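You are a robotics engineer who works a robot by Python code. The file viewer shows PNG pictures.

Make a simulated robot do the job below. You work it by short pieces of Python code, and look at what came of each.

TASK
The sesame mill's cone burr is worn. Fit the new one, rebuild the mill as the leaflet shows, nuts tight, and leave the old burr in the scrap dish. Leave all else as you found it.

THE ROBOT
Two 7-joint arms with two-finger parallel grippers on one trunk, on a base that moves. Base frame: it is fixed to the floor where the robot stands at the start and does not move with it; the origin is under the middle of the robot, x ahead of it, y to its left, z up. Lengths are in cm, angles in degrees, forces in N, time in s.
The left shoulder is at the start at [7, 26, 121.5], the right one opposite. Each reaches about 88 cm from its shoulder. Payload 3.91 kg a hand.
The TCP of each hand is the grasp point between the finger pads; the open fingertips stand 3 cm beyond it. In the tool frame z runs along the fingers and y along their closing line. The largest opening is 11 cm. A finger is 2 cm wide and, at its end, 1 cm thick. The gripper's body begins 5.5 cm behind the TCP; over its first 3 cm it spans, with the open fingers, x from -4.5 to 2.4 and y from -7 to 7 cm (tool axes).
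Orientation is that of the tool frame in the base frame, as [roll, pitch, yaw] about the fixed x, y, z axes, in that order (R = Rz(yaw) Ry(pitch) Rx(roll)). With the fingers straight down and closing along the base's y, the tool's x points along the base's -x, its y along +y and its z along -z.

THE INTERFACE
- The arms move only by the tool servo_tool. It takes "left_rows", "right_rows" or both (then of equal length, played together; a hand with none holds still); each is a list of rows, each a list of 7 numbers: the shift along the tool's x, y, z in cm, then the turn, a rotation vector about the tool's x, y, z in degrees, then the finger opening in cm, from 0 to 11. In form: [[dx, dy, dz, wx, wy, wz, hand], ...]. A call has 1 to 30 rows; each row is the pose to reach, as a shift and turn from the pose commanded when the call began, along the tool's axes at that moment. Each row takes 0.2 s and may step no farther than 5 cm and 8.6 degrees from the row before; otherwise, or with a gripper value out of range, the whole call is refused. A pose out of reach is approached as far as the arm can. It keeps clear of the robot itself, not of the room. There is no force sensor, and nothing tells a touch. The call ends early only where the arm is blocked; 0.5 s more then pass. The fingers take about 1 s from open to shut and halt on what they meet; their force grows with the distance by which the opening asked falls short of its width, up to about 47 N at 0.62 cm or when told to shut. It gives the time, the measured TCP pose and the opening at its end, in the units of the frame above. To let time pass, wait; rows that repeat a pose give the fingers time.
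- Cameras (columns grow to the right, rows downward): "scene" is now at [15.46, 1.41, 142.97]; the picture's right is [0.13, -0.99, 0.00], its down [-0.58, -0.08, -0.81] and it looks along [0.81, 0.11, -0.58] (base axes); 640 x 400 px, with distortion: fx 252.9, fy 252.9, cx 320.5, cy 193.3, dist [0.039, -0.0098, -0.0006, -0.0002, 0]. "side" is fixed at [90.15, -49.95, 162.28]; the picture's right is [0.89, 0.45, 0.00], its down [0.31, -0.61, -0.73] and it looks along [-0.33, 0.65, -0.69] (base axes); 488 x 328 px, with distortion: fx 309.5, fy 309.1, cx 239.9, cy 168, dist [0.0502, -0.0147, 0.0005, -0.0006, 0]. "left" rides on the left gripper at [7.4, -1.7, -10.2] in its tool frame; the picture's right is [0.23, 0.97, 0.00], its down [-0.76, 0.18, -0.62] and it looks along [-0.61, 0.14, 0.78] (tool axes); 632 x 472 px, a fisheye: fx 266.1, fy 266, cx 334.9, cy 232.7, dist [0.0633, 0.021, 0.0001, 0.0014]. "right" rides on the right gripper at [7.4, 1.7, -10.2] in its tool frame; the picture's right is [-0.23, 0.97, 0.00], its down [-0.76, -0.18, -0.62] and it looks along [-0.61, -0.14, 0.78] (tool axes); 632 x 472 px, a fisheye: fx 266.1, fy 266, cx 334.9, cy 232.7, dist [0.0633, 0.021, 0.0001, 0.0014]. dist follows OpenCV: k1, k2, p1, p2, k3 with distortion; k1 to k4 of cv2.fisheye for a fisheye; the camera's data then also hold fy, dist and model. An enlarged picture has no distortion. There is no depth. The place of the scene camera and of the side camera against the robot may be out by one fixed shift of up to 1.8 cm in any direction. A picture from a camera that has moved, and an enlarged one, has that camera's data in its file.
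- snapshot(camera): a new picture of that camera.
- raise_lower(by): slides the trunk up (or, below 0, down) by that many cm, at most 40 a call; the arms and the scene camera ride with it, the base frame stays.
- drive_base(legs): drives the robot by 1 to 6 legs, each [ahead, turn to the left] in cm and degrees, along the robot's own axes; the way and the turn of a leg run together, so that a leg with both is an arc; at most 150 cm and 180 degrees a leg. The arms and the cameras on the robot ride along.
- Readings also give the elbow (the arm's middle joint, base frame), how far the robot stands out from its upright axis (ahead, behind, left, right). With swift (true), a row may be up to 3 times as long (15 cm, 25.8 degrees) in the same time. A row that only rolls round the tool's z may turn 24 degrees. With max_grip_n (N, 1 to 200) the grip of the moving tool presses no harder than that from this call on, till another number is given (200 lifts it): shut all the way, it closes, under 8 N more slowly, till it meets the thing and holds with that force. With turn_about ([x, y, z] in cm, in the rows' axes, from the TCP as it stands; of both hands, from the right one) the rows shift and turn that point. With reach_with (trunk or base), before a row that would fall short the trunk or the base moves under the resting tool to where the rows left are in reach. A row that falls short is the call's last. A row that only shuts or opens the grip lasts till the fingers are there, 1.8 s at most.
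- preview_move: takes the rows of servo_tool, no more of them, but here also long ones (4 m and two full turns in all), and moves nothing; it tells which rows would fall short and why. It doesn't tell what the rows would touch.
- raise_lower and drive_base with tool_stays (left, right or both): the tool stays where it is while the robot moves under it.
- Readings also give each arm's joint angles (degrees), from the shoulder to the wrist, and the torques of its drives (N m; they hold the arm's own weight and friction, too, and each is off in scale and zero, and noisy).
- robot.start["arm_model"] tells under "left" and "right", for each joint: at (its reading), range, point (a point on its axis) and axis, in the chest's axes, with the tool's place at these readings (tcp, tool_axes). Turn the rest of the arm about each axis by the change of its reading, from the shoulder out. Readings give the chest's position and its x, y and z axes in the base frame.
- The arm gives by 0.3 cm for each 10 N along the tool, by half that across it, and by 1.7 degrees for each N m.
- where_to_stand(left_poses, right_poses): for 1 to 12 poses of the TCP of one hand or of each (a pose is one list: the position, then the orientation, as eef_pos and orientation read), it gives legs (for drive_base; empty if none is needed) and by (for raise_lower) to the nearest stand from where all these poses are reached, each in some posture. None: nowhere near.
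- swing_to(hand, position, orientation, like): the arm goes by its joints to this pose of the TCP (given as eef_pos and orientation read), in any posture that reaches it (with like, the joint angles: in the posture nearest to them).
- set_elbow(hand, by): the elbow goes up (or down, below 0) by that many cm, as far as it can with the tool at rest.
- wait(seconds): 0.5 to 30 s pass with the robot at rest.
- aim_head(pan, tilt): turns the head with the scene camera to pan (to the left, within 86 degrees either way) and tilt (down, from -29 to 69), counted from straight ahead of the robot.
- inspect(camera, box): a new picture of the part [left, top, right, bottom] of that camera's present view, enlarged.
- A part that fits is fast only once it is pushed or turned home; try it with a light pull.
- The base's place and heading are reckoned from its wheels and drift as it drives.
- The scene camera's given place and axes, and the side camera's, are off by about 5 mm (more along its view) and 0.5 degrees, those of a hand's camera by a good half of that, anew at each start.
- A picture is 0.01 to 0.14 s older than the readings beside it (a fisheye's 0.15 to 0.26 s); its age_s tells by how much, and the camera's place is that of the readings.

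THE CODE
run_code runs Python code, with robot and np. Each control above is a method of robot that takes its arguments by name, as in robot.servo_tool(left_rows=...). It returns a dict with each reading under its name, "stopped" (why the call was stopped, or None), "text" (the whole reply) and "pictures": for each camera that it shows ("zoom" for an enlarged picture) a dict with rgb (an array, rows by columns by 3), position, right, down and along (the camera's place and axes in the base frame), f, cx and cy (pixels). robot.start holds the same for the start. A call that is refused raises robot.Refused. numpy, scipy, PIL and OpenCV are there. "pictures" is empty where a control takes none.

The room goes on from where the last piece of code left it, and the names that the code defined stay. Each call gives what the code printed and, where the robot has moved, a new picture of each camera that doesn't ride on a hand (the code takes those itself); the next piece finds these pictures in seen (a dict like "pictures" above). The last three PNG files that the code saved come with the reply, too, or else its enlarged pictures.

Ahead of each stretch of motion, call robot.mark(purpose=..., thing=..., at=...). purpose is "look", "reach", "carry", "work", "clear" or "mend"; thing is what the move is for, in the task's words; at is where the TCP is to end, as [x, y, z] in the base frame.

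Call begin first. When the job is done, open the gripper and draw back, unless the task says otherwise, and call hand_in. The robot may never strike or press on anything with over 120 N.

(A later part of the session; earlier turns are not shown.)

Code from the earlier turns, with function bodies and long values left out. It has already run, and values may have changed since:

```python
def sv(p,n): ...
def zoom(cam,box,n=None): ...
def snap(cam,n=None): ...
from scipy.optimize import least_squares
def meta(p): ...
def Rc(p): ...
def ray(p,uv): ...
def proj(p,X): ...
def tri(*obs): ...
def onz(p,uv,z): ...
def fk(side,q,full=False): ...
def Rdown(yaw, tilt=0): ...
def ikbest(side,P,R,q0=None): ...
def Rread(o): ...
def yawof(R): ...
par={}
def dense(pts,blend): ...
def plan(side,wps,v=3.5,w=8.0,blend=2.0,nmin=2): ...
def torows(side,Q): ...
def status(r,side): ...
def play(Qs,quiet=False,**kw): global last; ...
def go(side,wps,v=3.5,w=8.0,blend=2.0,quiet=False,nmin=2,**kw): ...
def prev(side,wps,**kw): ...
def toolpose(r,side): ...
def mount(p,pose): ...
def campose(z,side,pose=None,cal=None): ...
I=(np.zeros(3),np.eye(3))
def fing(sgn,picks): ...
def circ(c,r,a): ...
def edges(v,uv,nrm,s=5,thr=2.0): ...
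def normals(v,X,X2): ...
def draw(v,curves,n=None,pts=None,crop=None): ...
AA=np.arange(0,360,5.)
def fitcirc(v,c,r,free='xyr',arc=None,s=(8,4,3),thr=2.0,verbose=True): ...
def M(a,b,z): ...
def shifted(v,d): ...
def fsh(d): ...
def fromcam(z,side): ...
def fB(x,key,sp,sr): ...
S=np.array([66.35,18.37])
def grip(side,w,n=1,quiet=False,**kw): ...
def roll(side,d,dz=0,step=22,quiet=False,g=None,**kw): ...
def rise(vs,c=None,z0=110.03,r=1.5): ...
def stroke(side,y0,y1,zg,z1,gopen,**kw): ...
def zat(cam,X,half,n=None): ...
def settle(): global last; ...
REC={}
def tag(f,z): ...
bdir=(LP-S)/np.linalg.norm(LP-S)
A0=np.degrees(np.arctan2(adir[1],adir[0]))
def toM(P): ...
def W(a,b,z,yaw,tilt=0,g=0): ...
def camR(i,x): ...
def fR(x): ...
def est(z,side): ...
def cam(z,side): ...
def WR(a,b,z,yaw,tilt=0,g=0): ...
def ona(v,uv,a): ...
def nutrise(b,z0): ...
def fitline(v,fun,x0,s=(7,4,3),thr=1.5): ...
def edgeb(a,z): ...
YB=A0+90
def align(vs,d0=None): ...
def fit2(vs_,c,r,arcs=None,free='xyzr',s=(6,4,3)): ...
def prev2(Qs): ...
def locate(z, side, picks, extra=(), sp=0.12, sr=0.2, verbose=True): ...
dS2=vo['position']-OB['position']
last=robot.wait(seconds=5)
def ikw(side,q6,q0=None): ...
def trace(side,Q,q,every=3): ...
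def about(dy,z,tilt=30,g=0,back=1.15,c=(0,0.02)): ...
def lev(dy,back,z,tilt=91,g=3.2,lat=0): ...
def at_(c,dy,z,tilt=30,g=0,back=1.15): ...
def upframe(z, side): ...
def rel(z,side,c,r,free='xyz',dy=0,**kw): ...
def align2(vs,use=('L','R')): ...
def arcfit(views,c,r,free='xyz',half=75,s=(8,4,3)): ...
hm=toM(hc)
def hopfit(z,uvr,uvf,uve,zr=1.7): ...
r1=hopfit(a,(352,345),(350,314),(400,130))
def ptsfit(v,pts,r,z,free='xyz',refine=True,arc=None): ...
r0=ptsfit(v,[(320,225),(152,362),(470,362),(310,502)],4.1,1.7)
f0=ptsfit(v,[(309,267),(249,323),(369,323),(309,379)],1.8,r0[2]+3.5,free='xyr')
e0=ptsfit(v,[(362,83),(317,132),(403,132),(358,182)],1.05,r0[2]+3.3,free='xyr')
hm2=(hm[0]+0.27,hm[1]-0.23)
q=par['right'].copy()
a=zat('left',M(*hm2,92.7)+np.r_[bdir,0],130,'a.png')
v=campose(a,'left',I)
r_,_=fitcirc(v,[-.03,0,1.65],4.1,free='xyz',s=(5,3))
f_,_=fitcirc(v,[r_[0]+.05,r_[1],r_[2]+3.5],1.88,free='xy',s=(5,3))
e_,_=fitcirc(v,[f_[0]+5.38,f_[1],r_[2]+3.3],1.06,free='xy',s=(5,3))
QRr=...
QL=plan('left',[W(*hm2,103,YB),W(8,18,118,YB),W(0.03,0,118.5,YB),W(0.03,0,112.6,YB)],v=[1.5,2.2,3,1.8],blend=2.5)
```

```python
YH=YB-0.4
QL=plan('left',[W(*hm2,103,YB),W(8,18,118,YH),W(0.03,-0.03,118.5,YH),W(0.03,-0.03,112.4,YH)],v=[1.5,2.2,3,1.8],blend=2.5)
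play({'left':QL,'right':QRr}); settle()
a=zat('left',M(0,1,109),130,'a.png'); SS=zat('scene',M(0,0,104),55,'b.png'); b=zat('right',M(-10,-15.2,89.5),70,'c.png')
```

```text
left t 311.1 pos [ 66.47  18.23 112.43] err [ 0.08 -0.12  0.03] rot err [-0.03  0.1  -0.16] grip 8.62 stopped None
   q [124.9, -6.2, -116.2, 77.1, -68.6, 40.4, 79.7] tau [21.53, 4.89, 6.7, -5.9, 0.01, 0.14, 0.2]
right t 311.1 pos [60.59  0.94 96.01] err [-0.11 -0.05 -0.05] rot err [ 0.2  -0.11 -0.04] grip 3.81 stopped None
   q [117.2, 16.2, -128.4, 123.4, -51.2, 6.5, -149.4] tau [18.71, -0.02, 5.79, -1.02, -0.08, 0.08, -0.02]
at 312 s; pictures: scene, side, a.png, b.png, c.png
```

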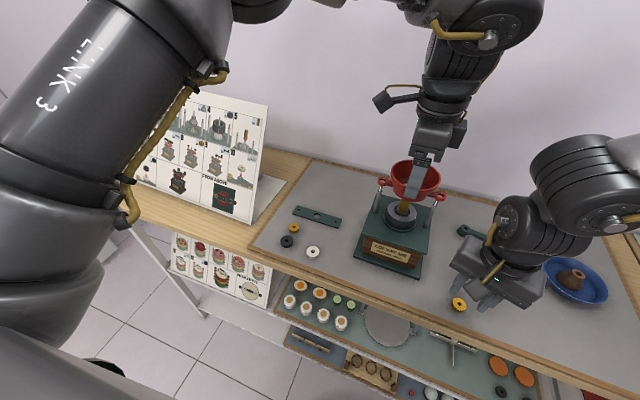

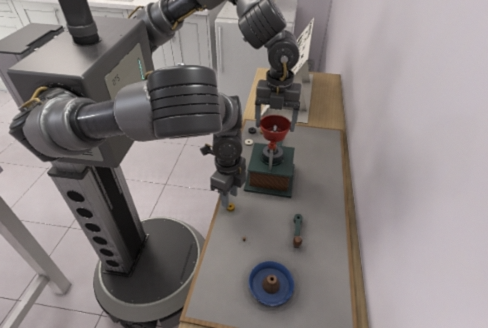

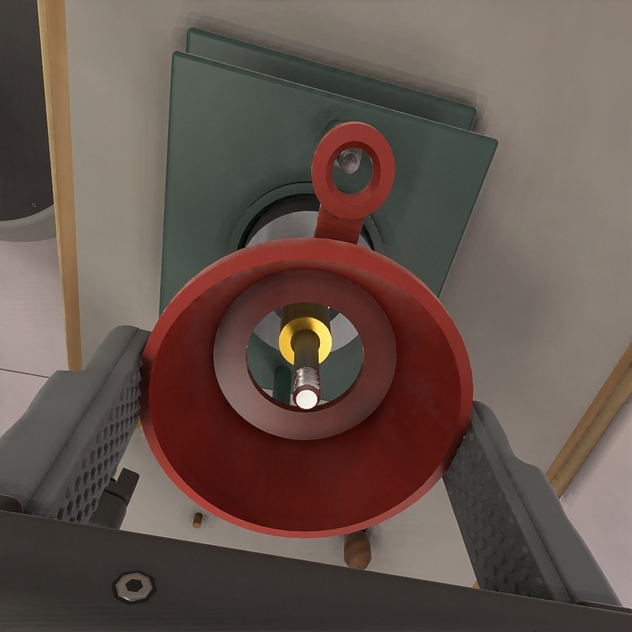

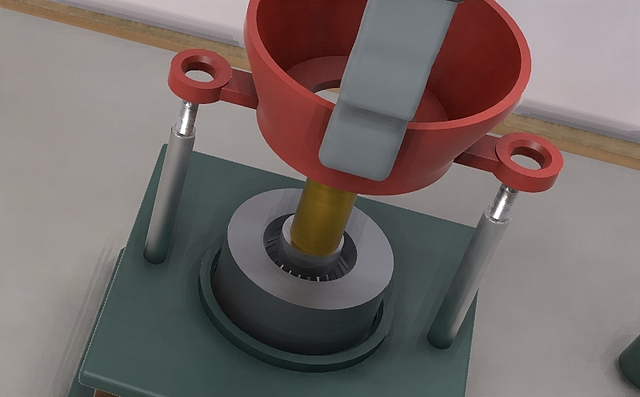

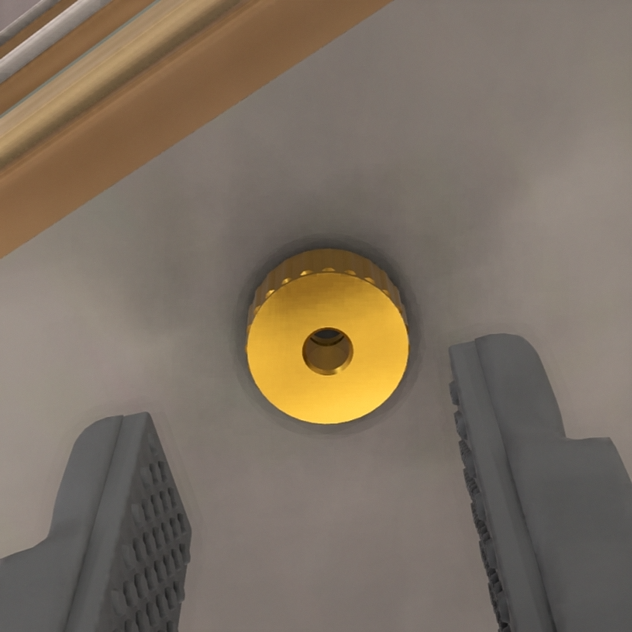

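```python
ps=locate(a,'left',dict(S=(306.5,398.5),L=(350,161),FL=(173,51),BL=(498,140)))
v=campose(a,'left',ps); P,R=ps
r_,_=fitcirc(v,P+R@[0.01,-.01,1.67],4.1,free='xyz',s=(4,3)); f_,_=fitcirc(v,P+R@[0.06,-.02,5.17],1.88,free='xy',s=(4,3)); e_,_=fitcirc(v,P+R@[5.42,-.06,4.97],1.06,free='xy',s=(4,3))
print('rim',toM(r_),'floor',toM(f_),'L ear',toM(e_),'R ear est',toM(2*f_-e_))
vs=shifted(SS,dS2+[0.01,-0.05,0])
for bb in (5.4,-5.4): c,_=fitcirc(vs,M(0,bb,e_[2]),1.06,free='xy',s=(6,3)); print(toM(c))
v=cam(b,'right'); n_=ptsfit(v,[(328,272),(247,347),(409,347),(328,423)],1.25,89.7); print('nut',toM(n_)); n2,_=fitcirc(v,[*n_[:2],89.65],1.25,free='xy'); print(toM(n2))
```

```text
hand off (a,b,z) [-0.05 -0.07  0.01] rot [ 0.06 -0.03 -0.15] res [-0.4 -0.2  0.1  0.5  0.2 -1.3  0.2  0.4]
circ [ 66.34  18.27 110.73   4.1 ] n 72 good 72 of 72 med 0.23
circ [ 66.33  18.32 107.24   1.88] n 66 good 63 of 72 med 0.21
circ [ 64.92  23.51 107.44   1.06] n 72 good 71 of 72 med 0.31
rim [ -0.03  -0.09 110.73] floor [ -0.04  -0.04 107.24] L ear [ -0.03   5.33 107.44] R ear est [ -0.04  -5.41 107.03]
circ [ 64.94  23.45 107.44   1.06] n 69 good 68 of 72 med 0.26
[ -0.03   5.27 107.44]
circ [ 67.66  13.01 107.44   1.06] n 71 good 69 of 72 med 0.38
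[ -0.14  -5.52 107.44]
circ [60.8   1.28 89.97  1.25] n 71 good 70 of 72 med 0.2
nut [ -9.83 -15.05  89.97]
circ [60.94  1.27 89.65  1.25] n 56 good 39 of 72 med 0.77
[ -9.69 -15.09  89.65]
at 312 s; pictures: none, as the robot has not moved
```

```python
RNc=toM(n_)
go('left',[W(0.08,0.05,110.2,YH)],v=0.7,quiet=True)
ez=last['left_eef_pos'][2]-par['left'][2]; print('ez',ez); assert ez<0.3
play({'left':plan('left',[W(0.08,0.05,107.2,YH),W(0.08,0.05,105.88,YH)],v=[1.1,.6],blend=.3),'right':plan('right',[WR(RNc[0],RNc[1],92.07,178,0,3.6)],v=1.0)}); settle()
a=zat('left',M(0,1,104),130,'a.png'); SS=zat('scene',M(0,0,103),48,'b.png'); b=zat('right',M(-10,-15.2,89.5),60,'c.png')
print(fitcirc(campose(b,'right',I),[0,0,2.1],1.25,free='xyz',s=(10,5,3))[0])
print(fitcirc(campose(a,'left',I),[0,0,1.67],4.1,free='xyz',s=(4,3))[0])
```

```text
ez 0.030000000000001137
left t 314.5 pos [ 66.53  18.44 106.16] err [0.12 0.   0.28] rot err [-0.15  0.17 -0.06] grip 8.62 stopped None
   q [118.1, -5.1, -116.2, 80.2, -66.1, 32.4, 82.7] tau [19.28, 4.13, 6.09, -4.1, -0.22, 0.0, -0.01]
right t 314.5 pos [60.75  1.11 92.11] err [-0.08 -0.08 -0.02] rot err [ 0.1  -0.   -0.04] grip 3.58 stopped None
   q [111.0, 15.5, -128.8, 120.8, -51.8, 2.0, -151.1] tau [19.24, -0.97, 5.64, -0.72, 0.05, 0.02, -0.01]
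circ [-0.02 -0.02  2.14  1.25] n 70 good 60 of 72 med 0.23
[-0.02 -0.02  2.14  1.25]
circ [ 0.01 -0.01  1.67  4.1 ] n 72 good 70 of 72 med 0.12
[ 0.01 -0.01  1.67  4.1 ]
at 315 s; pictures: scene, side, a.png, b.png, c.png
```

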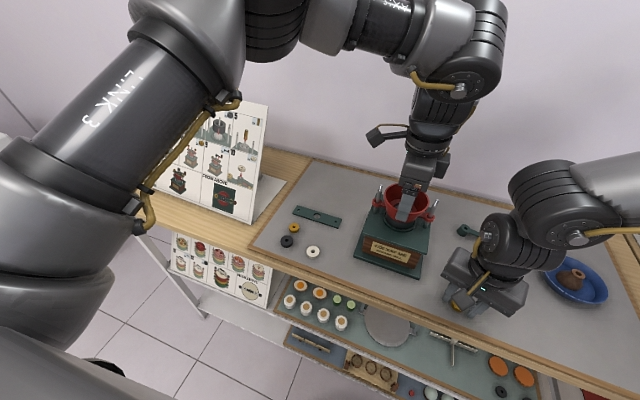

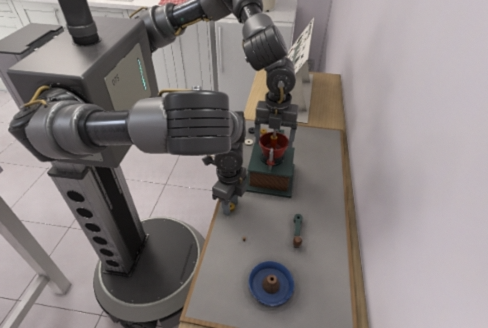

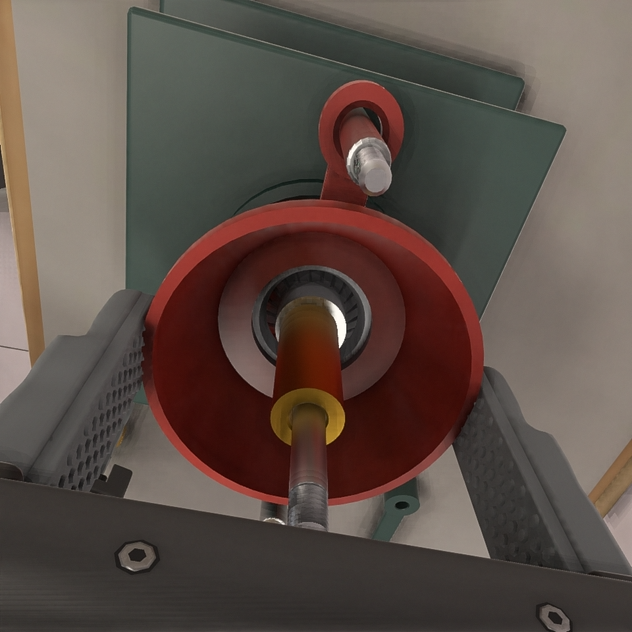

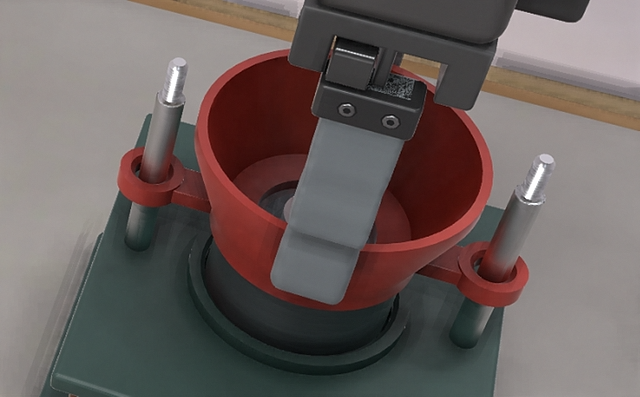

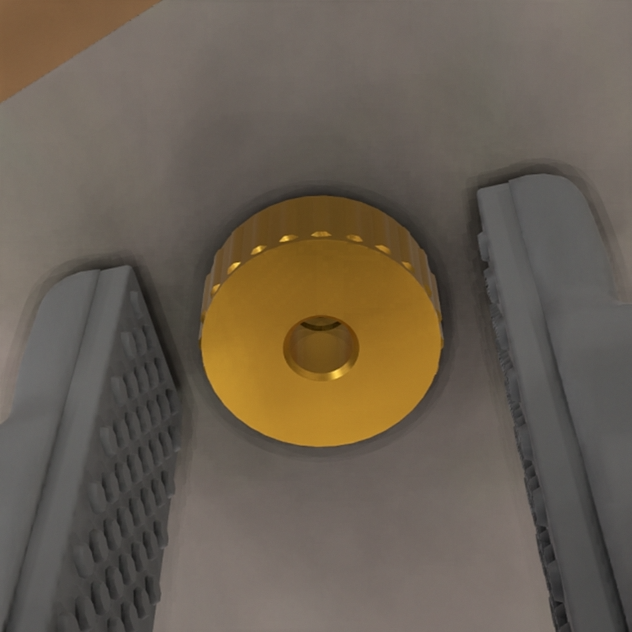

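```python
robot.mark(purpose='clear',thing='hopper',at=list(M(0,0,114)))
go('left',[W(0.08,0.05,106.05,YH)],nmin=1,quiet=True)
grip('left',10.3,quiet=True)
robot.mark(purpose='reach',thing='bridge',at=list(M(0.5,20,91.8)))
go('left',[W(0.08,0.05,115.5,YH,0,10.3),W(0.5,18,114,YB,0,5.5),W(0.5,20,100,YB,0,4.6),W(0.5,20,95,YB,0,4.6)],v=[2.6,4.3,4.2,2],blend=2.2); settle()
a=zat('left',M(0.5,21,89.3),120,'a.png'); SS=zat('scene',M(0,0,103),48,'b.png')
```

```text
left t 319.7 pos [61.54 37.89 95.04] err [-0.06  0.09  0.04] rot err [-0.12  0.07 -0.16] grip 4.62 stopped None
   q [110.1, 19.7, -126.8, 95.9, -58.6, 15.9, 71.9] tau [21.38, -0.42, 7.63, -2.5, 0.0, 0.0, 0.19]
at 320 s; pictures: scene, side, a.png, b.png
```

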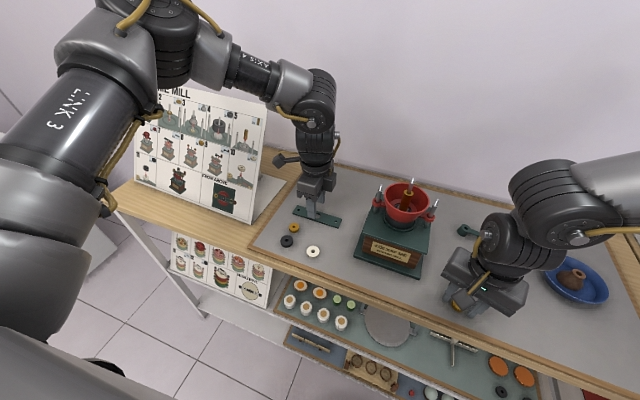

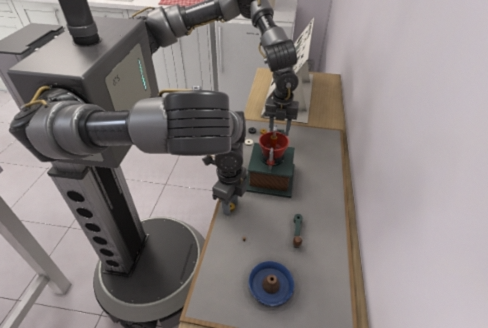

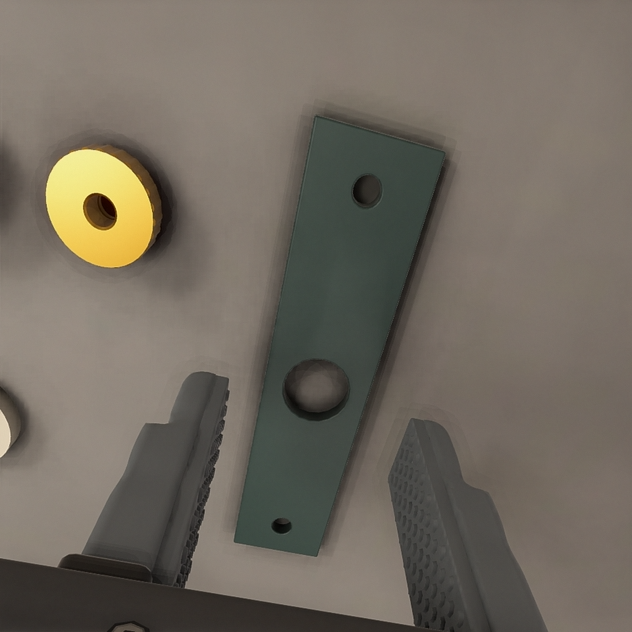

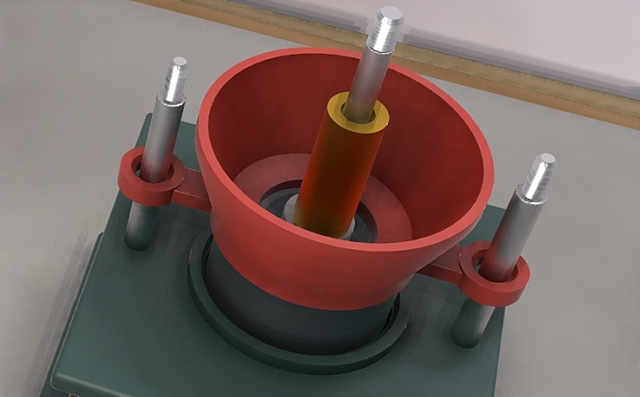

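```python
def bridgefit(v,uvs,z,tool=False):
    def onp(uv,zz): o,d=ray(v,uv); return o+d*(zz-o[2])/d[2]
    cs=[]
    for uv,r in zip(uvs,(.41,1.02,.41)):
        c,_=fitcirc(v,onp(uv,z),r,free='xyr',s=(4,3),verbose=False); cs.append(c)
    o=v['position']; L=np.linalg.norm(cs[0][:2]-cs[2][:2]); k=10.8/L
    cs=[np.r_[o+(c[:3]-o)*k,c[3]*k] for c in cs]; return cs
v=cam(a,'left'); cs=bridgefit(v,[(367,191),(316,390),(281.5,526)],89.27)
for c in cs: print(toM(c),c[3].round(3))
ang=np.degrees(np.arctan2(*(cs[0][:2]-cs[2][:2])[::-1])); print(ang,YB)
bc=toM((cs[0]+cs[2])/2)
draw(v,[circ(c[:3],c[3],AA) for c in cs],'a.png')
ln=ptsfit(v,[(95,148),(46,198),(153,215),(110,267)],1.25,90.05); print('L nut',toM(ln))
```

```text
[ 0.58 25.25 89.23] 0.362
[ 0.6  19.85 89.23] 1.023
[ 0.63 14.45 89.23] 0.356
105.3906662260161 105.15883210554603
circ [54.8  39.55 89.96  1.25] n 72 good 72 of 72 med 0.06
L nut [-5.61 23.46 89.96]
at 320 s; pictures: a.png
```

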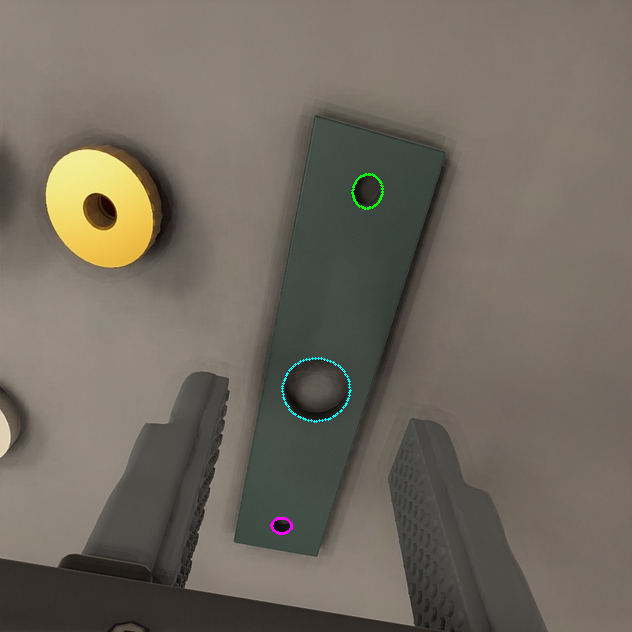

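```python
go('left',[W(bc[0],bc[1],91.72,ang,0,4.2)],v=1.0)
grip('left',0,max_grip_n=40); settle()
a=zat('left',M(0.5,21,89.3),120,'a.png'); v=campose(a,'left',I)
uv=proj(v,[[5.4,0,2.48],[0,0,2.48],[-5.4,0,2.48]]); csT=bridgefit(v,uv,2.48)
for c in csT: print(c)
robot.mark(purpose='carry',thing='bridge',at=list(M(0,0,107.5)))
go('left',[W(bc[0],bc[1],99,ang),W(0.4,16,114.5,YB),W(0.05,0.03,115,YB),W(0.05,0.03,109.6,YB)],v=[2.2,4.2,4,1.4],blend=2.0); settle()
a=zat('left',M(0,1.0,107),120,'b.png'); SS=zat('scene',M(0,0,105.5),45,'c.png')
```

```text
left t 321.4 pos [61.78 37.72 91.79] err [0.04 0.03 0.07] rot err [ 0.2  -0.36 -0.19] grip 4.28 stopped None
   q [106.3, 19.1, -127.3, 94.5, -57.2, 12.6, 71.6] tau [22.84, -0.96, 8.06, -3.15, 0.13, 0.24, 0.12]
left t 322.2 pos [61.78 37.71 91.79] err [0.04 0.02 0.07] rot err [ 0.27 -0.24  0.11] grip 3.16 stopped None
   q [106.3, 19.1, -127.2, 94.4, -57.3, 12.7, 71.8] tau [22.39, 0.0, 8.41, -2.93, 0.14, 0.12, 0.28]
[5.44 0.   2.53 0.37]
[0.03 0.   2.53 1.01]
[-5.36 -0.02  2.53  0.35]
left t 326.3 pos [ 66.49  18.52 109.61] err [0.1  0.11 0.01] rot err [-0.32  0.02 -0.06] grip 3.15 stopped None
   q [122.5, -5.5, -116.9, 79.0, -66.2, 37.4, 82.1] tau [21.17, 4.4, 7.82, -5.68, 0.09, 0.13, -0.02]
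at 327 s; pictures: scene, side, a.png, b.png, c.png
```

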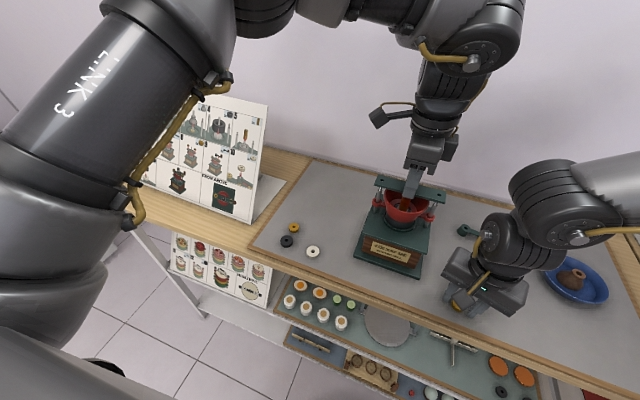

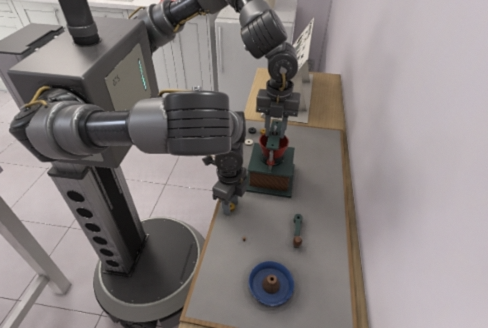

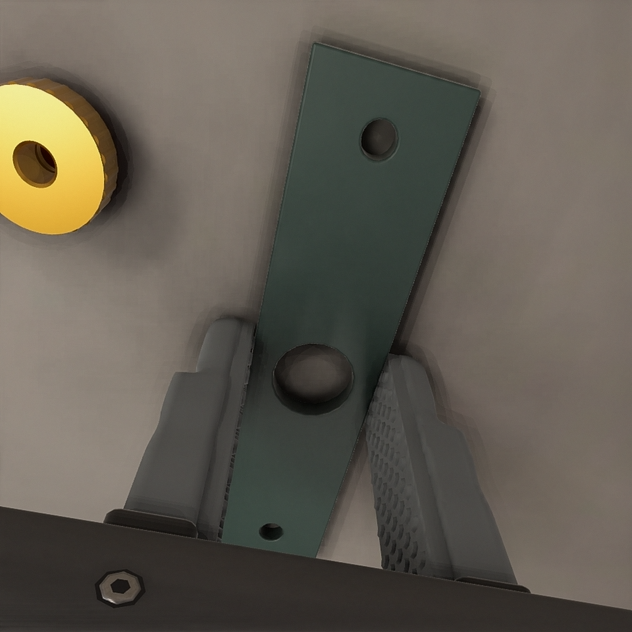

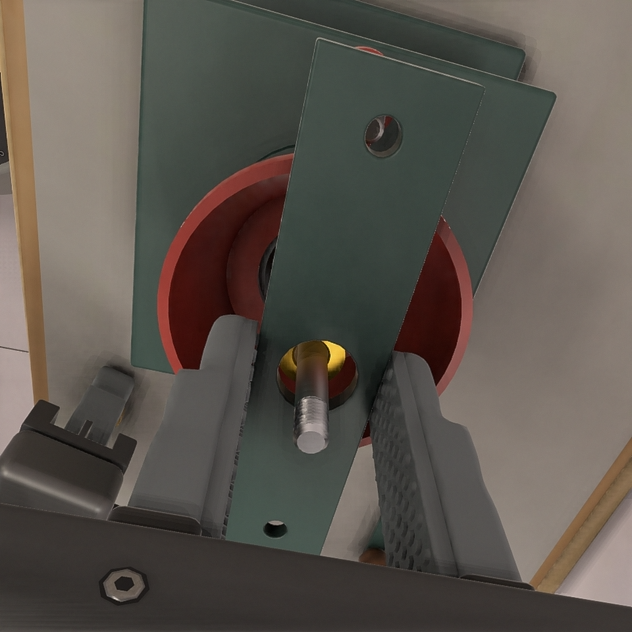

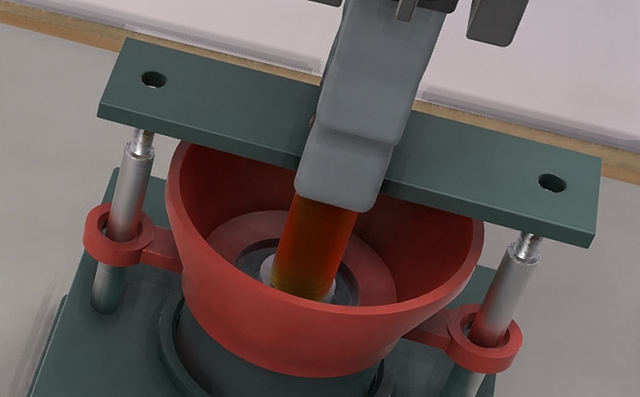

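```python
a2=zat('left',M(0,5.4,107),40,'a.png'); a3=zat('left',M(0,0,108),45,'b.png')
v0=cam(a2,'left'); c,_=fitcirc(v0,onz(v0,proj(v0,onz(cam(a,'left'),(373,129),105.96))[0],105.96),.2,free='xy',s=(6,3)); uvL=proj(cam(a,'left'),c[:3])[0]
v0=cam(a3,'left'); c,_=fitcirc(v0,onz(cam(a,'left'),(311.5,441),109.71),.3,free='xy',s=(6,3)); uvS=proj(cam(a,'left'),c[:3])[0]; print(uvL,uvS)
ps=locate(a,'left',dict(S=uvS,L=uvL,BL=(556,93),FR=(131,367)))
v=campose(a,'left',ps); P,R=ps
cs=bridgefit(v,proj(v,[P+R@c[:3] for c in csT]),(P+R@csT[1][:3])[2])
for c in cs: print(toM(c))
v3=campose(a3,'left',ps); sl,_=fitcirc(v3,[*S,105.85],.9,free='xy',arc=[(YB+40,YB+110),(YB-110,YB-40)],s=(10,5,3)); print('sleeve',toM(sl))
vs=shifted(SS,dS2+[0.01,-0.05,0])
for bb in (5.4,-5.4): c,_=fitcirc(vs,M(0,bb,cs[1][2]),.36,free='xy',s=(6,3)); print(toM(c))
draw(v3,[circ(sl[:3],.9,AA),circ(cs[1][:3],1.01,AA)],'b.png');
```

```text
circ [ 64.92  23.58 105.96   0.2 ] n 54 good 33 of 72 med 0.95
circ [ 66.28  18.33 109.71   0.3 ] n 71 good 70 of 72 med 0.34
[374.52 129.65] [310.79 442.51]
hand off (a,b,z) [ 0.05  0.   -0.02] rot [-0.01  0.01 -0.03] res [ 1.3  0.  -1.4 -0.1  1.   1.6 -0.6 -1.6]
[  0.11   5.48 107.06]
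[  0.08   0.06 107.06]
[  0.08  -5.32 107.06]
circ [ 66.3   18.35 105.85   0.9 ] n 12 good 12 of 36 med 0.17
sleeve [ -0.06  -0.   105.85]
circ [ 65.1   23.71 107.06   0.36] n 72 good 69 of 72 med 0.35
[  0.19   5.48 107.06]
circ [ 67.86  13.25 107.06   0.36] n 72 good 72 of 72 med 0.29
[  0.12  -5.33 107.06]
at 327 s; pictures: a.png, b.png
```

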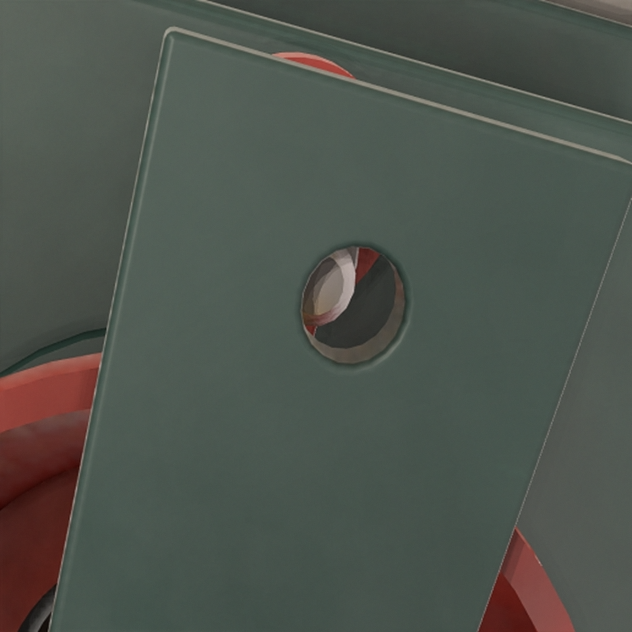

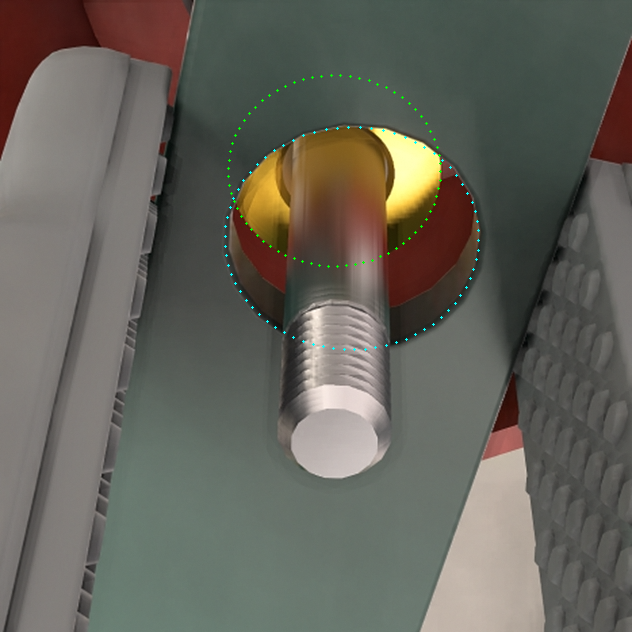

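```python
go('left',[W(-0.08,-0.04,109.3,YB+0.25),W(-0.08,-0.04,108.55,YB+0.25)],v=[0.2,0.3],blend=0.05); settle()
a2=zat('left',M(0,3,106),80,'a.png')
ez=last['left_eef_pos'][2]-par['left'][2]; print('ez',ez)
SS=zat('scene',M(0,0,105.5),45,'b.png')
```

```text
left t 328.3 pos [ 66.38  18.38 108.55] err [0.1  0.07 0.  ] rot err [-0.17 -0.15  0.09] grip 3.15 stopped None
   q [121.4, -5.2, -116.5, 80.3, -65.9, 35.5, 83.5] tau [20.59, 4.86, 7.23, -4.34, 0.12, 0.37, 0.27]
ez -0.01999999999999602
at 329 s; pictures: scene, side, a.png, b.png
```

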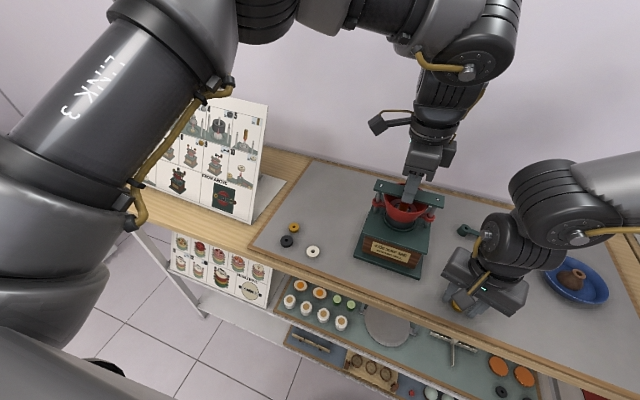

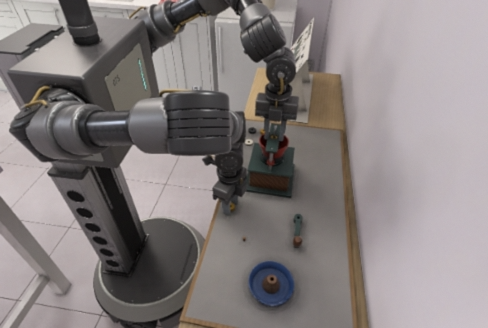

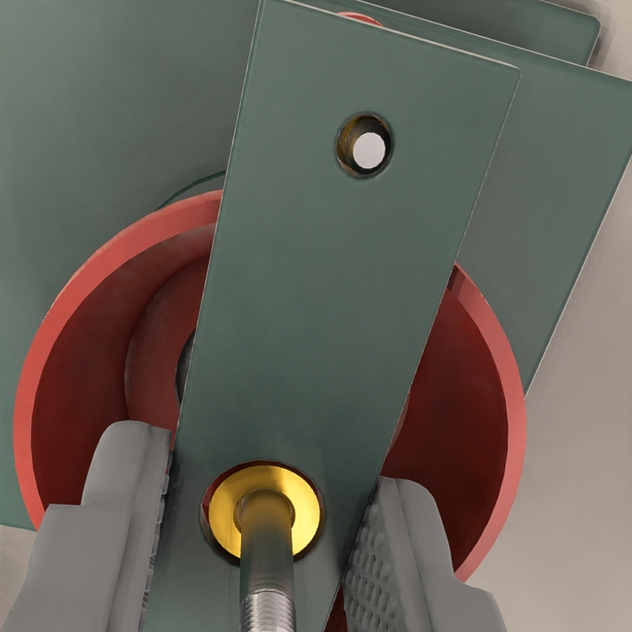

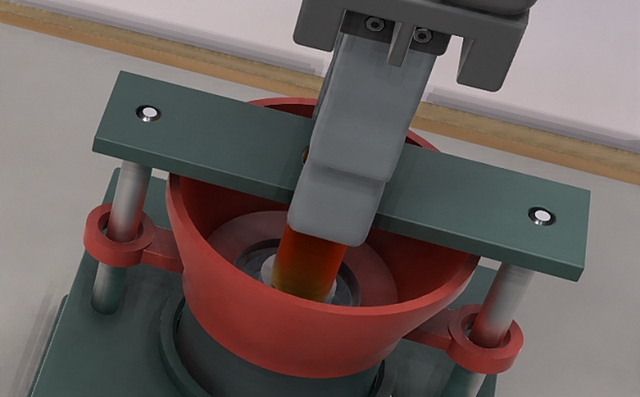

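```python
go('left',[W(-0.05,-0.04,107.45,YB+0.25)],v=0.4)
robot.mark(purpose='clear',thing='bridge',at=list(M(0,0,114)))
grip('left',4.3,quiet=True)
robot.mark(purpose='reach',thing='right nut',at=list(par['right'][:3]))
grip('right',0,max_grip_n=200)
LNc=toM(ln)
QL=plan('left',[W(-0.05,-0.04,114.8,YB,0,4.3),W(-4.5,20,112,145,0,3.9),W(LNc[0],LNc[1],100,168,0,3.8),W(LNc[0],LNc[1],95,168,0,3.8)],v=[2.4,4.2,4,2],blend=2)
QRr=plan('right',[WR(RNc[0],RNc[1],99,178),WR(-6,-12.5,111.5,181),WR(0,-5.4,112.5,183),WR(0,-5.4,109.9,183)],v=[1.5,3,2.6,1.1],blend=2); print(len(QL),len(QRr))
assert prev2({'left':QL,'right':QRr})
robot.mark(purpose='carry',thing='right nut',at=list(M(0,-5.4,108.9)))
play({'left':QL,'right':QRr}); settle()
a=zat('right',M(0,-3,106),100,'a.png'); b=zat('right',M(0,-5.4,107),45,'b.png'); SS=zat('scene',M(0,0,105),45,'c.png')
```

```text
left t 329.8 pos [ 66.4   18.23 107.63] err [ 0.09 -0.09  0.18] rot err [-0.14 -0.25 -0.01] grip 3.15 stopped None
   q [120.3, -5.1, -116.5, 80.7, -65.6, 34.2, 83.9] tau [19.69, 4.68, 7.14, -3.06, -0.05, 0.25, 0.19]
right t 331.5 pos [60.83  1.15 92.21] err [ 0.   -0.04  0.08] rot err [ 0.1   0.1  -0.04] grip 2.38 stopped None
   q [111.2, 15.5, -128.8, 120.8, -51.9, 2.1, -151.1] tau [19.18, -0.92, 5.53, -1.03, -0.06, 0.09, -0.01]
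15 16
every row is in reach
left t 335.2 pos [54.87 39.51 94.94] err [ 0.07 -0.04 -0.06] rot err [ 0.02  0.1  -0.2 ] grip 3.8 stopped None
   q [110.6, 29.4, -123.3, 111.4, -62.7, 8.7, 138.9] tau [18.94, -1.5, 8.76, -3.07, 0.1, 0.14, 0.15]
right t 335.2 pos [ 67.89  13.21 110.06] err [0.1  0.14 0.1 ] rot err [ 0.29  0.21 -0.24] grip 2.38 stopped None
   q [127.2, 2.2, -123.3, 89.8, -58.1, 37.4, -167.6] tau [20.7, 3.36, 5.18, -4.8, -0.07, 0.16, -0.09]
at 336 s; pictures: scene, side, a.png, b.png, c.png
```

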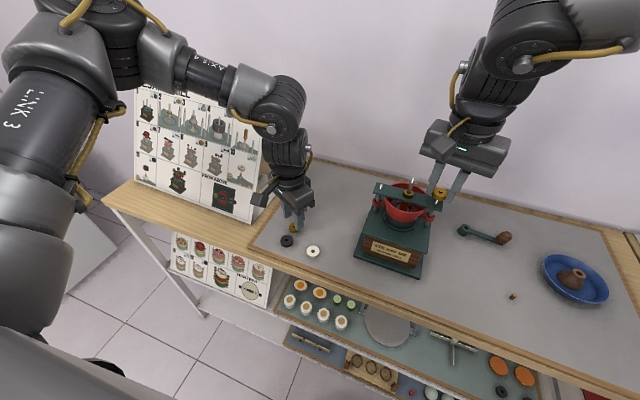

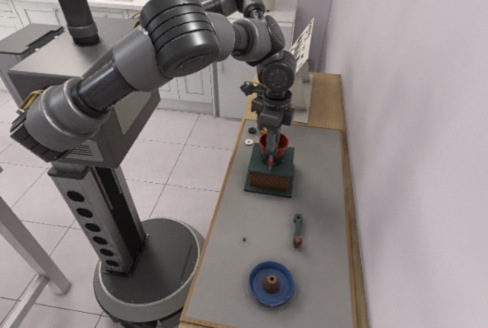

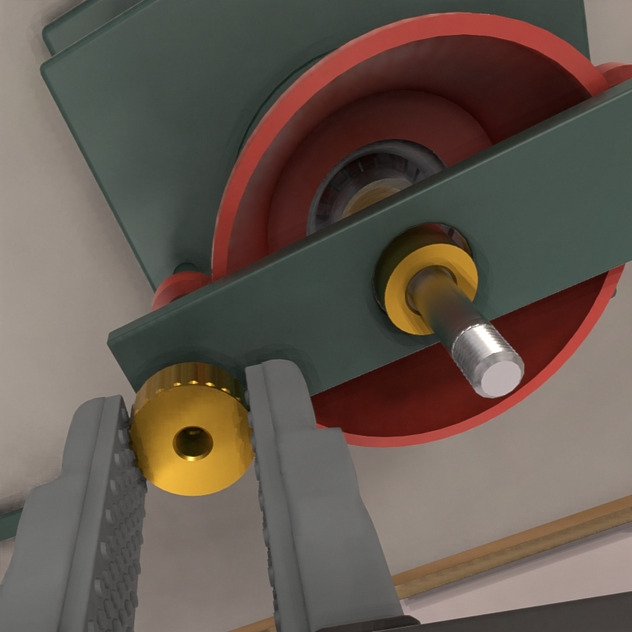

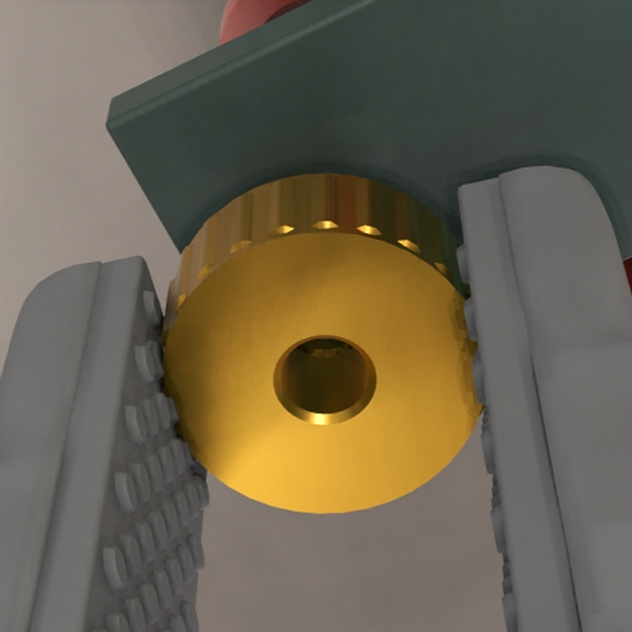

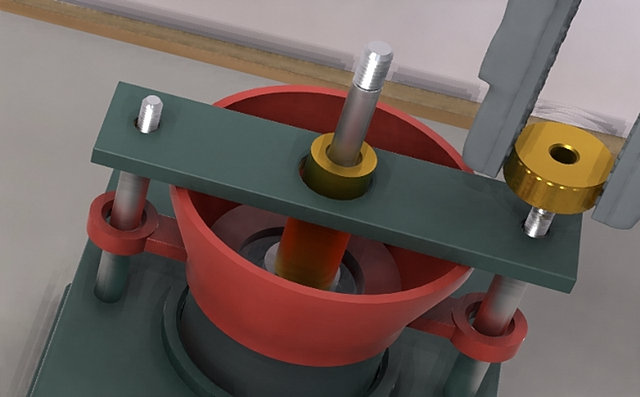

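```python
v0=cam(a,'right'); c,_=fitcirc(v0,onz(v0,(499,378),109.71),.3,free='xy',s=(4,3)); uvS=proj(v0,c[:3])[0]
ps=locate(a,'right',dict(S=uvS,FR=(41,67)))
vb=campose(b,'right',ps); P,R=ps
nt,_=fitcirc(campose(b,'right',I),[-.03,0,2.14],1.25,free='xyz',s=(8,4,3)); nh,_=fitcirc(campose(b,'right',I),nt[:3],.39,free='xyr',s=(6,3))
print('nut by hand cam',toM(P+R@nt[:3]))
vs=align2(SS,use=('S','L'))
c,_=fitcirc(vs,P+R@nt[:3],1.25,free='xy',s=(6,3)); print('nut by scene',toM(c))
c=fit2([vs,vb],P+R@nt[:3],1.25,free='xyz')
```

```text
circ [ 66.28  18.21 109.71   0.3 ] n 68 good 63 of 72 med 0.25
hand off (a,b,z) [0.04 0.12 0.06] rot [ 0.17  0.16 -0.17] res [-0.   0.3  0.5 -1.3]
circ [ 0.01 -0.02  2.14  1.25] n 66 good 57 of 72 med 0.24
circ [ 0.01 -0.02  2.14  0.4 ] n 72 good 72 of 72 med 0.17
nut by hand cam [  0.01  -5.29 107.82]
scene shifts [[-0.02, -0.0], [-0.01, -0.04]]
circ [ 67.67  13.27 107.82   1.25] n 70 good 55 of 72 med 0.38
nut by scene [ -0.06  -5.27 107.82]
fit [  0.04  -5.3  107.76] 1.25 [54, 55] 0.66
at 336 s; pictures: none, as the robot has not moved
```

```python
go('right',[WR(0,-5.5,109.6,183),WR(0,-5.5,108.7,183)],v=[0.2,0.3],blend=0.05); settle()
SS=zat('scene',M(0,0,105),45,'a.png'); b=zat('right',M(0,-5.4,106.5),60,'b.png')
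print(nutrise(-5.4,106.8)); print(fitcirc(campose(b,'right',I),[0,0,2.14],1.25,free='xyz',s=(6,3))[0])
```

```text
right t 337.2 pos [ 67.86  12.99 109.06] err [0.04 0.02 0.3 ] rot err [ 0.5  -0.08 -0.24] grip 2.38 stopped None
   q [126.2, 2.8, -123.4, 90.9, -57.5, 35.5, -167.0] tau [17.22, 2.07, 3.82, -3.04, -0.8, 0.83, -0.14]
106.72141245315925
circ [ 0.   -0.02  2.15  1.25] n 68 good 55 of 72 med 0.38
[ 0.   -0.02  2.15  1.25]
at 338 s; pictures: scene, side, a.png, b.png
```

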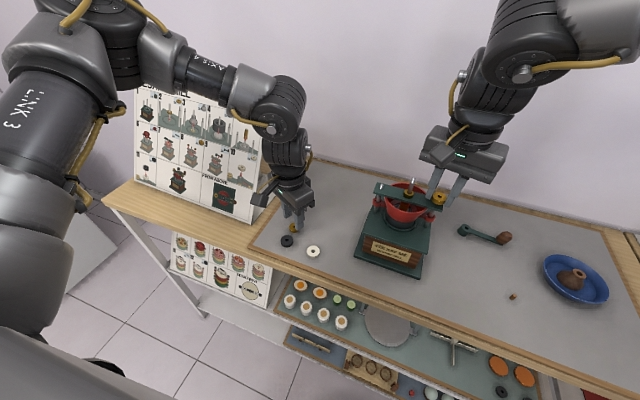

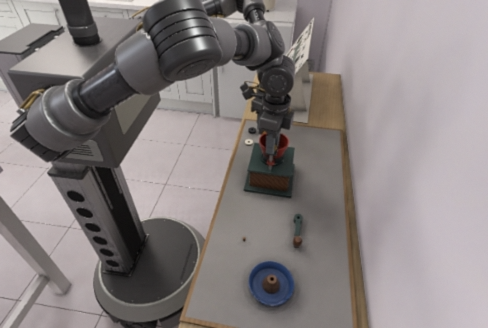

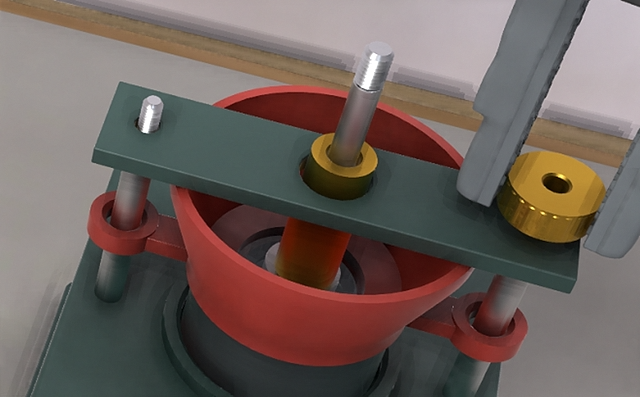

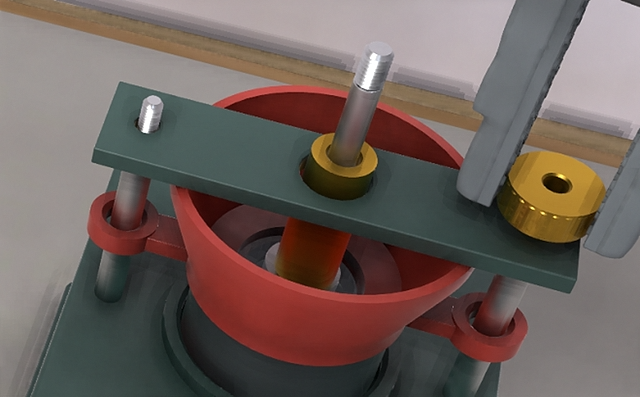

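```python
def rollto(side,q1,step=23.5,quiet=False,**kw):
    q0=par[side].copy(); d=abs(q1[3]-q0[3]); n=max(1,int(np.ceil(d/step))+(1 if d>2*step else 0)); wt=np.ones(n)
    if d>2*step: wt[0]=wt[-1]=.5
    u=np.cumsum(wt)/wt.sum(); return play({side:q0+np.outer(u,np.array(q1)-q0)},quiet=quiet,**kw)
robot.mark(purpose='work',thing='right nut',at=list(M(0,-5.4,108.45)))
rollto('right',WR(0,-5.43,108.68,-153)); settle(); turned=336
print(nutrise(-5.4,106.63)); b=zat('right',M(0,-5.4,106.5),60,'a.png')
```

```text
right t 341.3 pos [ 67.89  13.08 108.74] err [ 0.09  0.04 -0.  ] rot err [ 0.18 -0.13 -0.34] grip 2.38 stopped None
   q [119.1, 5.2, -111.1, 88.0, -72.6, 29.4, 163.1] tau [19.93, 1.62, 6.05, -2.45, -0.32, 0.63, -0.06]
106.62344029541185
at 342 s; pictures: scene, side, b.png, a.png
```

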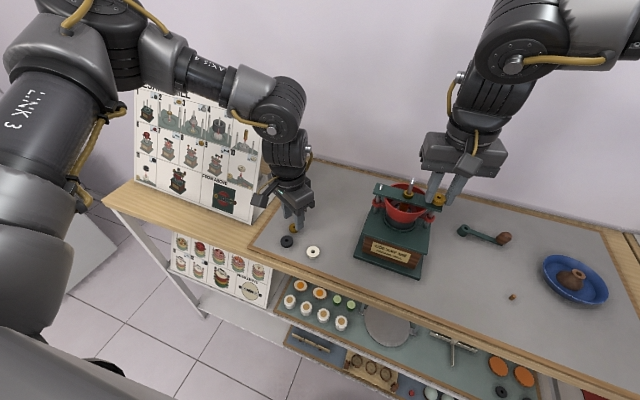

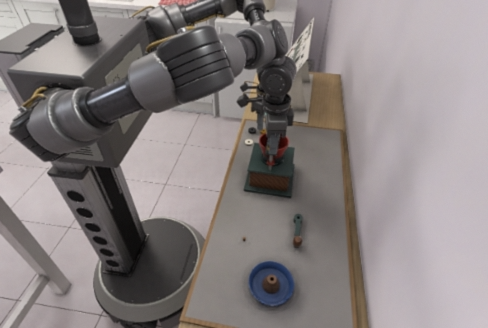

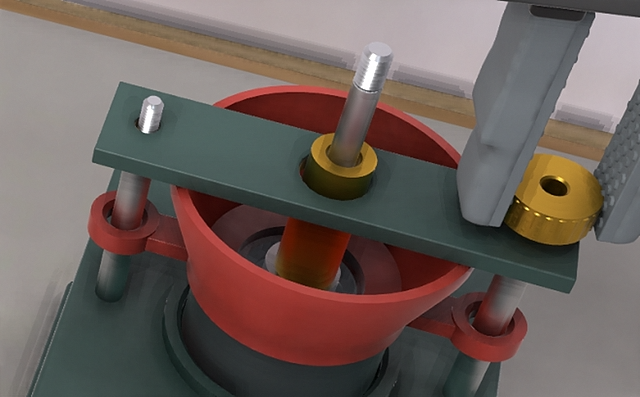

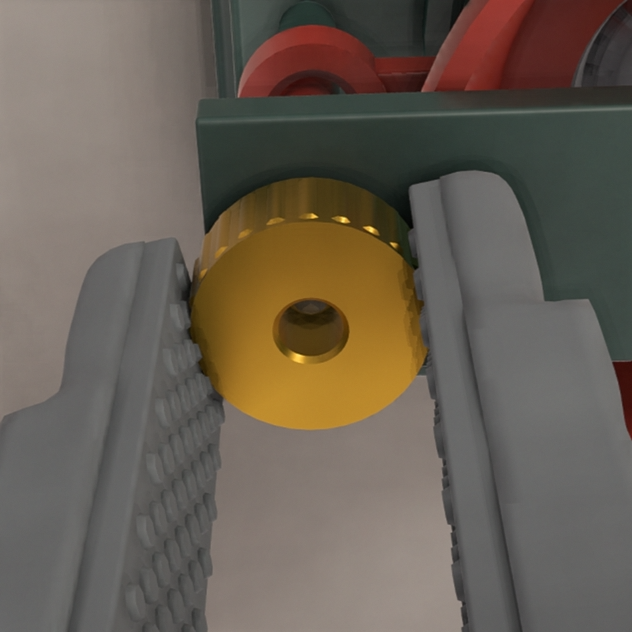

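```python
def cwstroke(side,mk,y0,y1,ztop,off,pitch,gopen,press=0.04):
    grip(side,gopen,quiet=True)
    rollto(side,mk(ztop+off,y0,gopen),quiet=True)
    grip(side,0,quiet=True)
    rollto(side,mk(ztop+off-pitch*(y0-y1)/360-press,y1,0))
mkR=lambda z,y,g: WR(0,-5.42,z,y,0,g)
for k in range(3):
    cwstroke('right',mkR,183,-153 if k<2 else -143,106.72-turned/3600,2.1,0.1,3.5); turned+=336 if k<2 else 326
settle(); print(turned,nutrise(-5.4,106.72-turned/3600),106.72-turned/3600)
b=zat('right',M(0,-5.4,106.5),60,'a.png')
```

```text
right t 350.8 pos [ 67.84  12.97 108.73] err [ 0.04 -0.08  0.07] rot err [ 0.04 -0.09 -0.34] grip 2.35 stopped None
   q [118.0, 5.4, -109.5, 87.8, -74.5, 28.3, 162.7] tau [19.69, 1.24, 6.25, -3.04, -0.61, 0.38, 0.01]
right t 359.7 pos [ 67.8   13.07 108.66] err [0.   0.02 0.1 ] rot err [0.09 0.05 0.06] grip 2.28 stopped None
   q [118.9, 5.1, -111.2, 88.2, -72.5, 29.3, 163.2] tau [20.6, 1.68, 6.31, -3.88, -0.21, 0.02, -0.05]
right t 368.2 pos [ 67.75  12.97 108.51] err [-0.05 -0.08  0.04] rot err [ 0.08  0.06 -0.24] grip 2.39 stopped None
   q [119.2, 5.0, -111.8, 88.2, -71.9, 29.6, 153.4] tau [20.94, 3.03, 6.79, -4.7, 0.4, -0.31, 0.0]
1334 106.3373566111461 106.34944444444444
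at 369 s; pictures: scene, side, b.png, a.png
```

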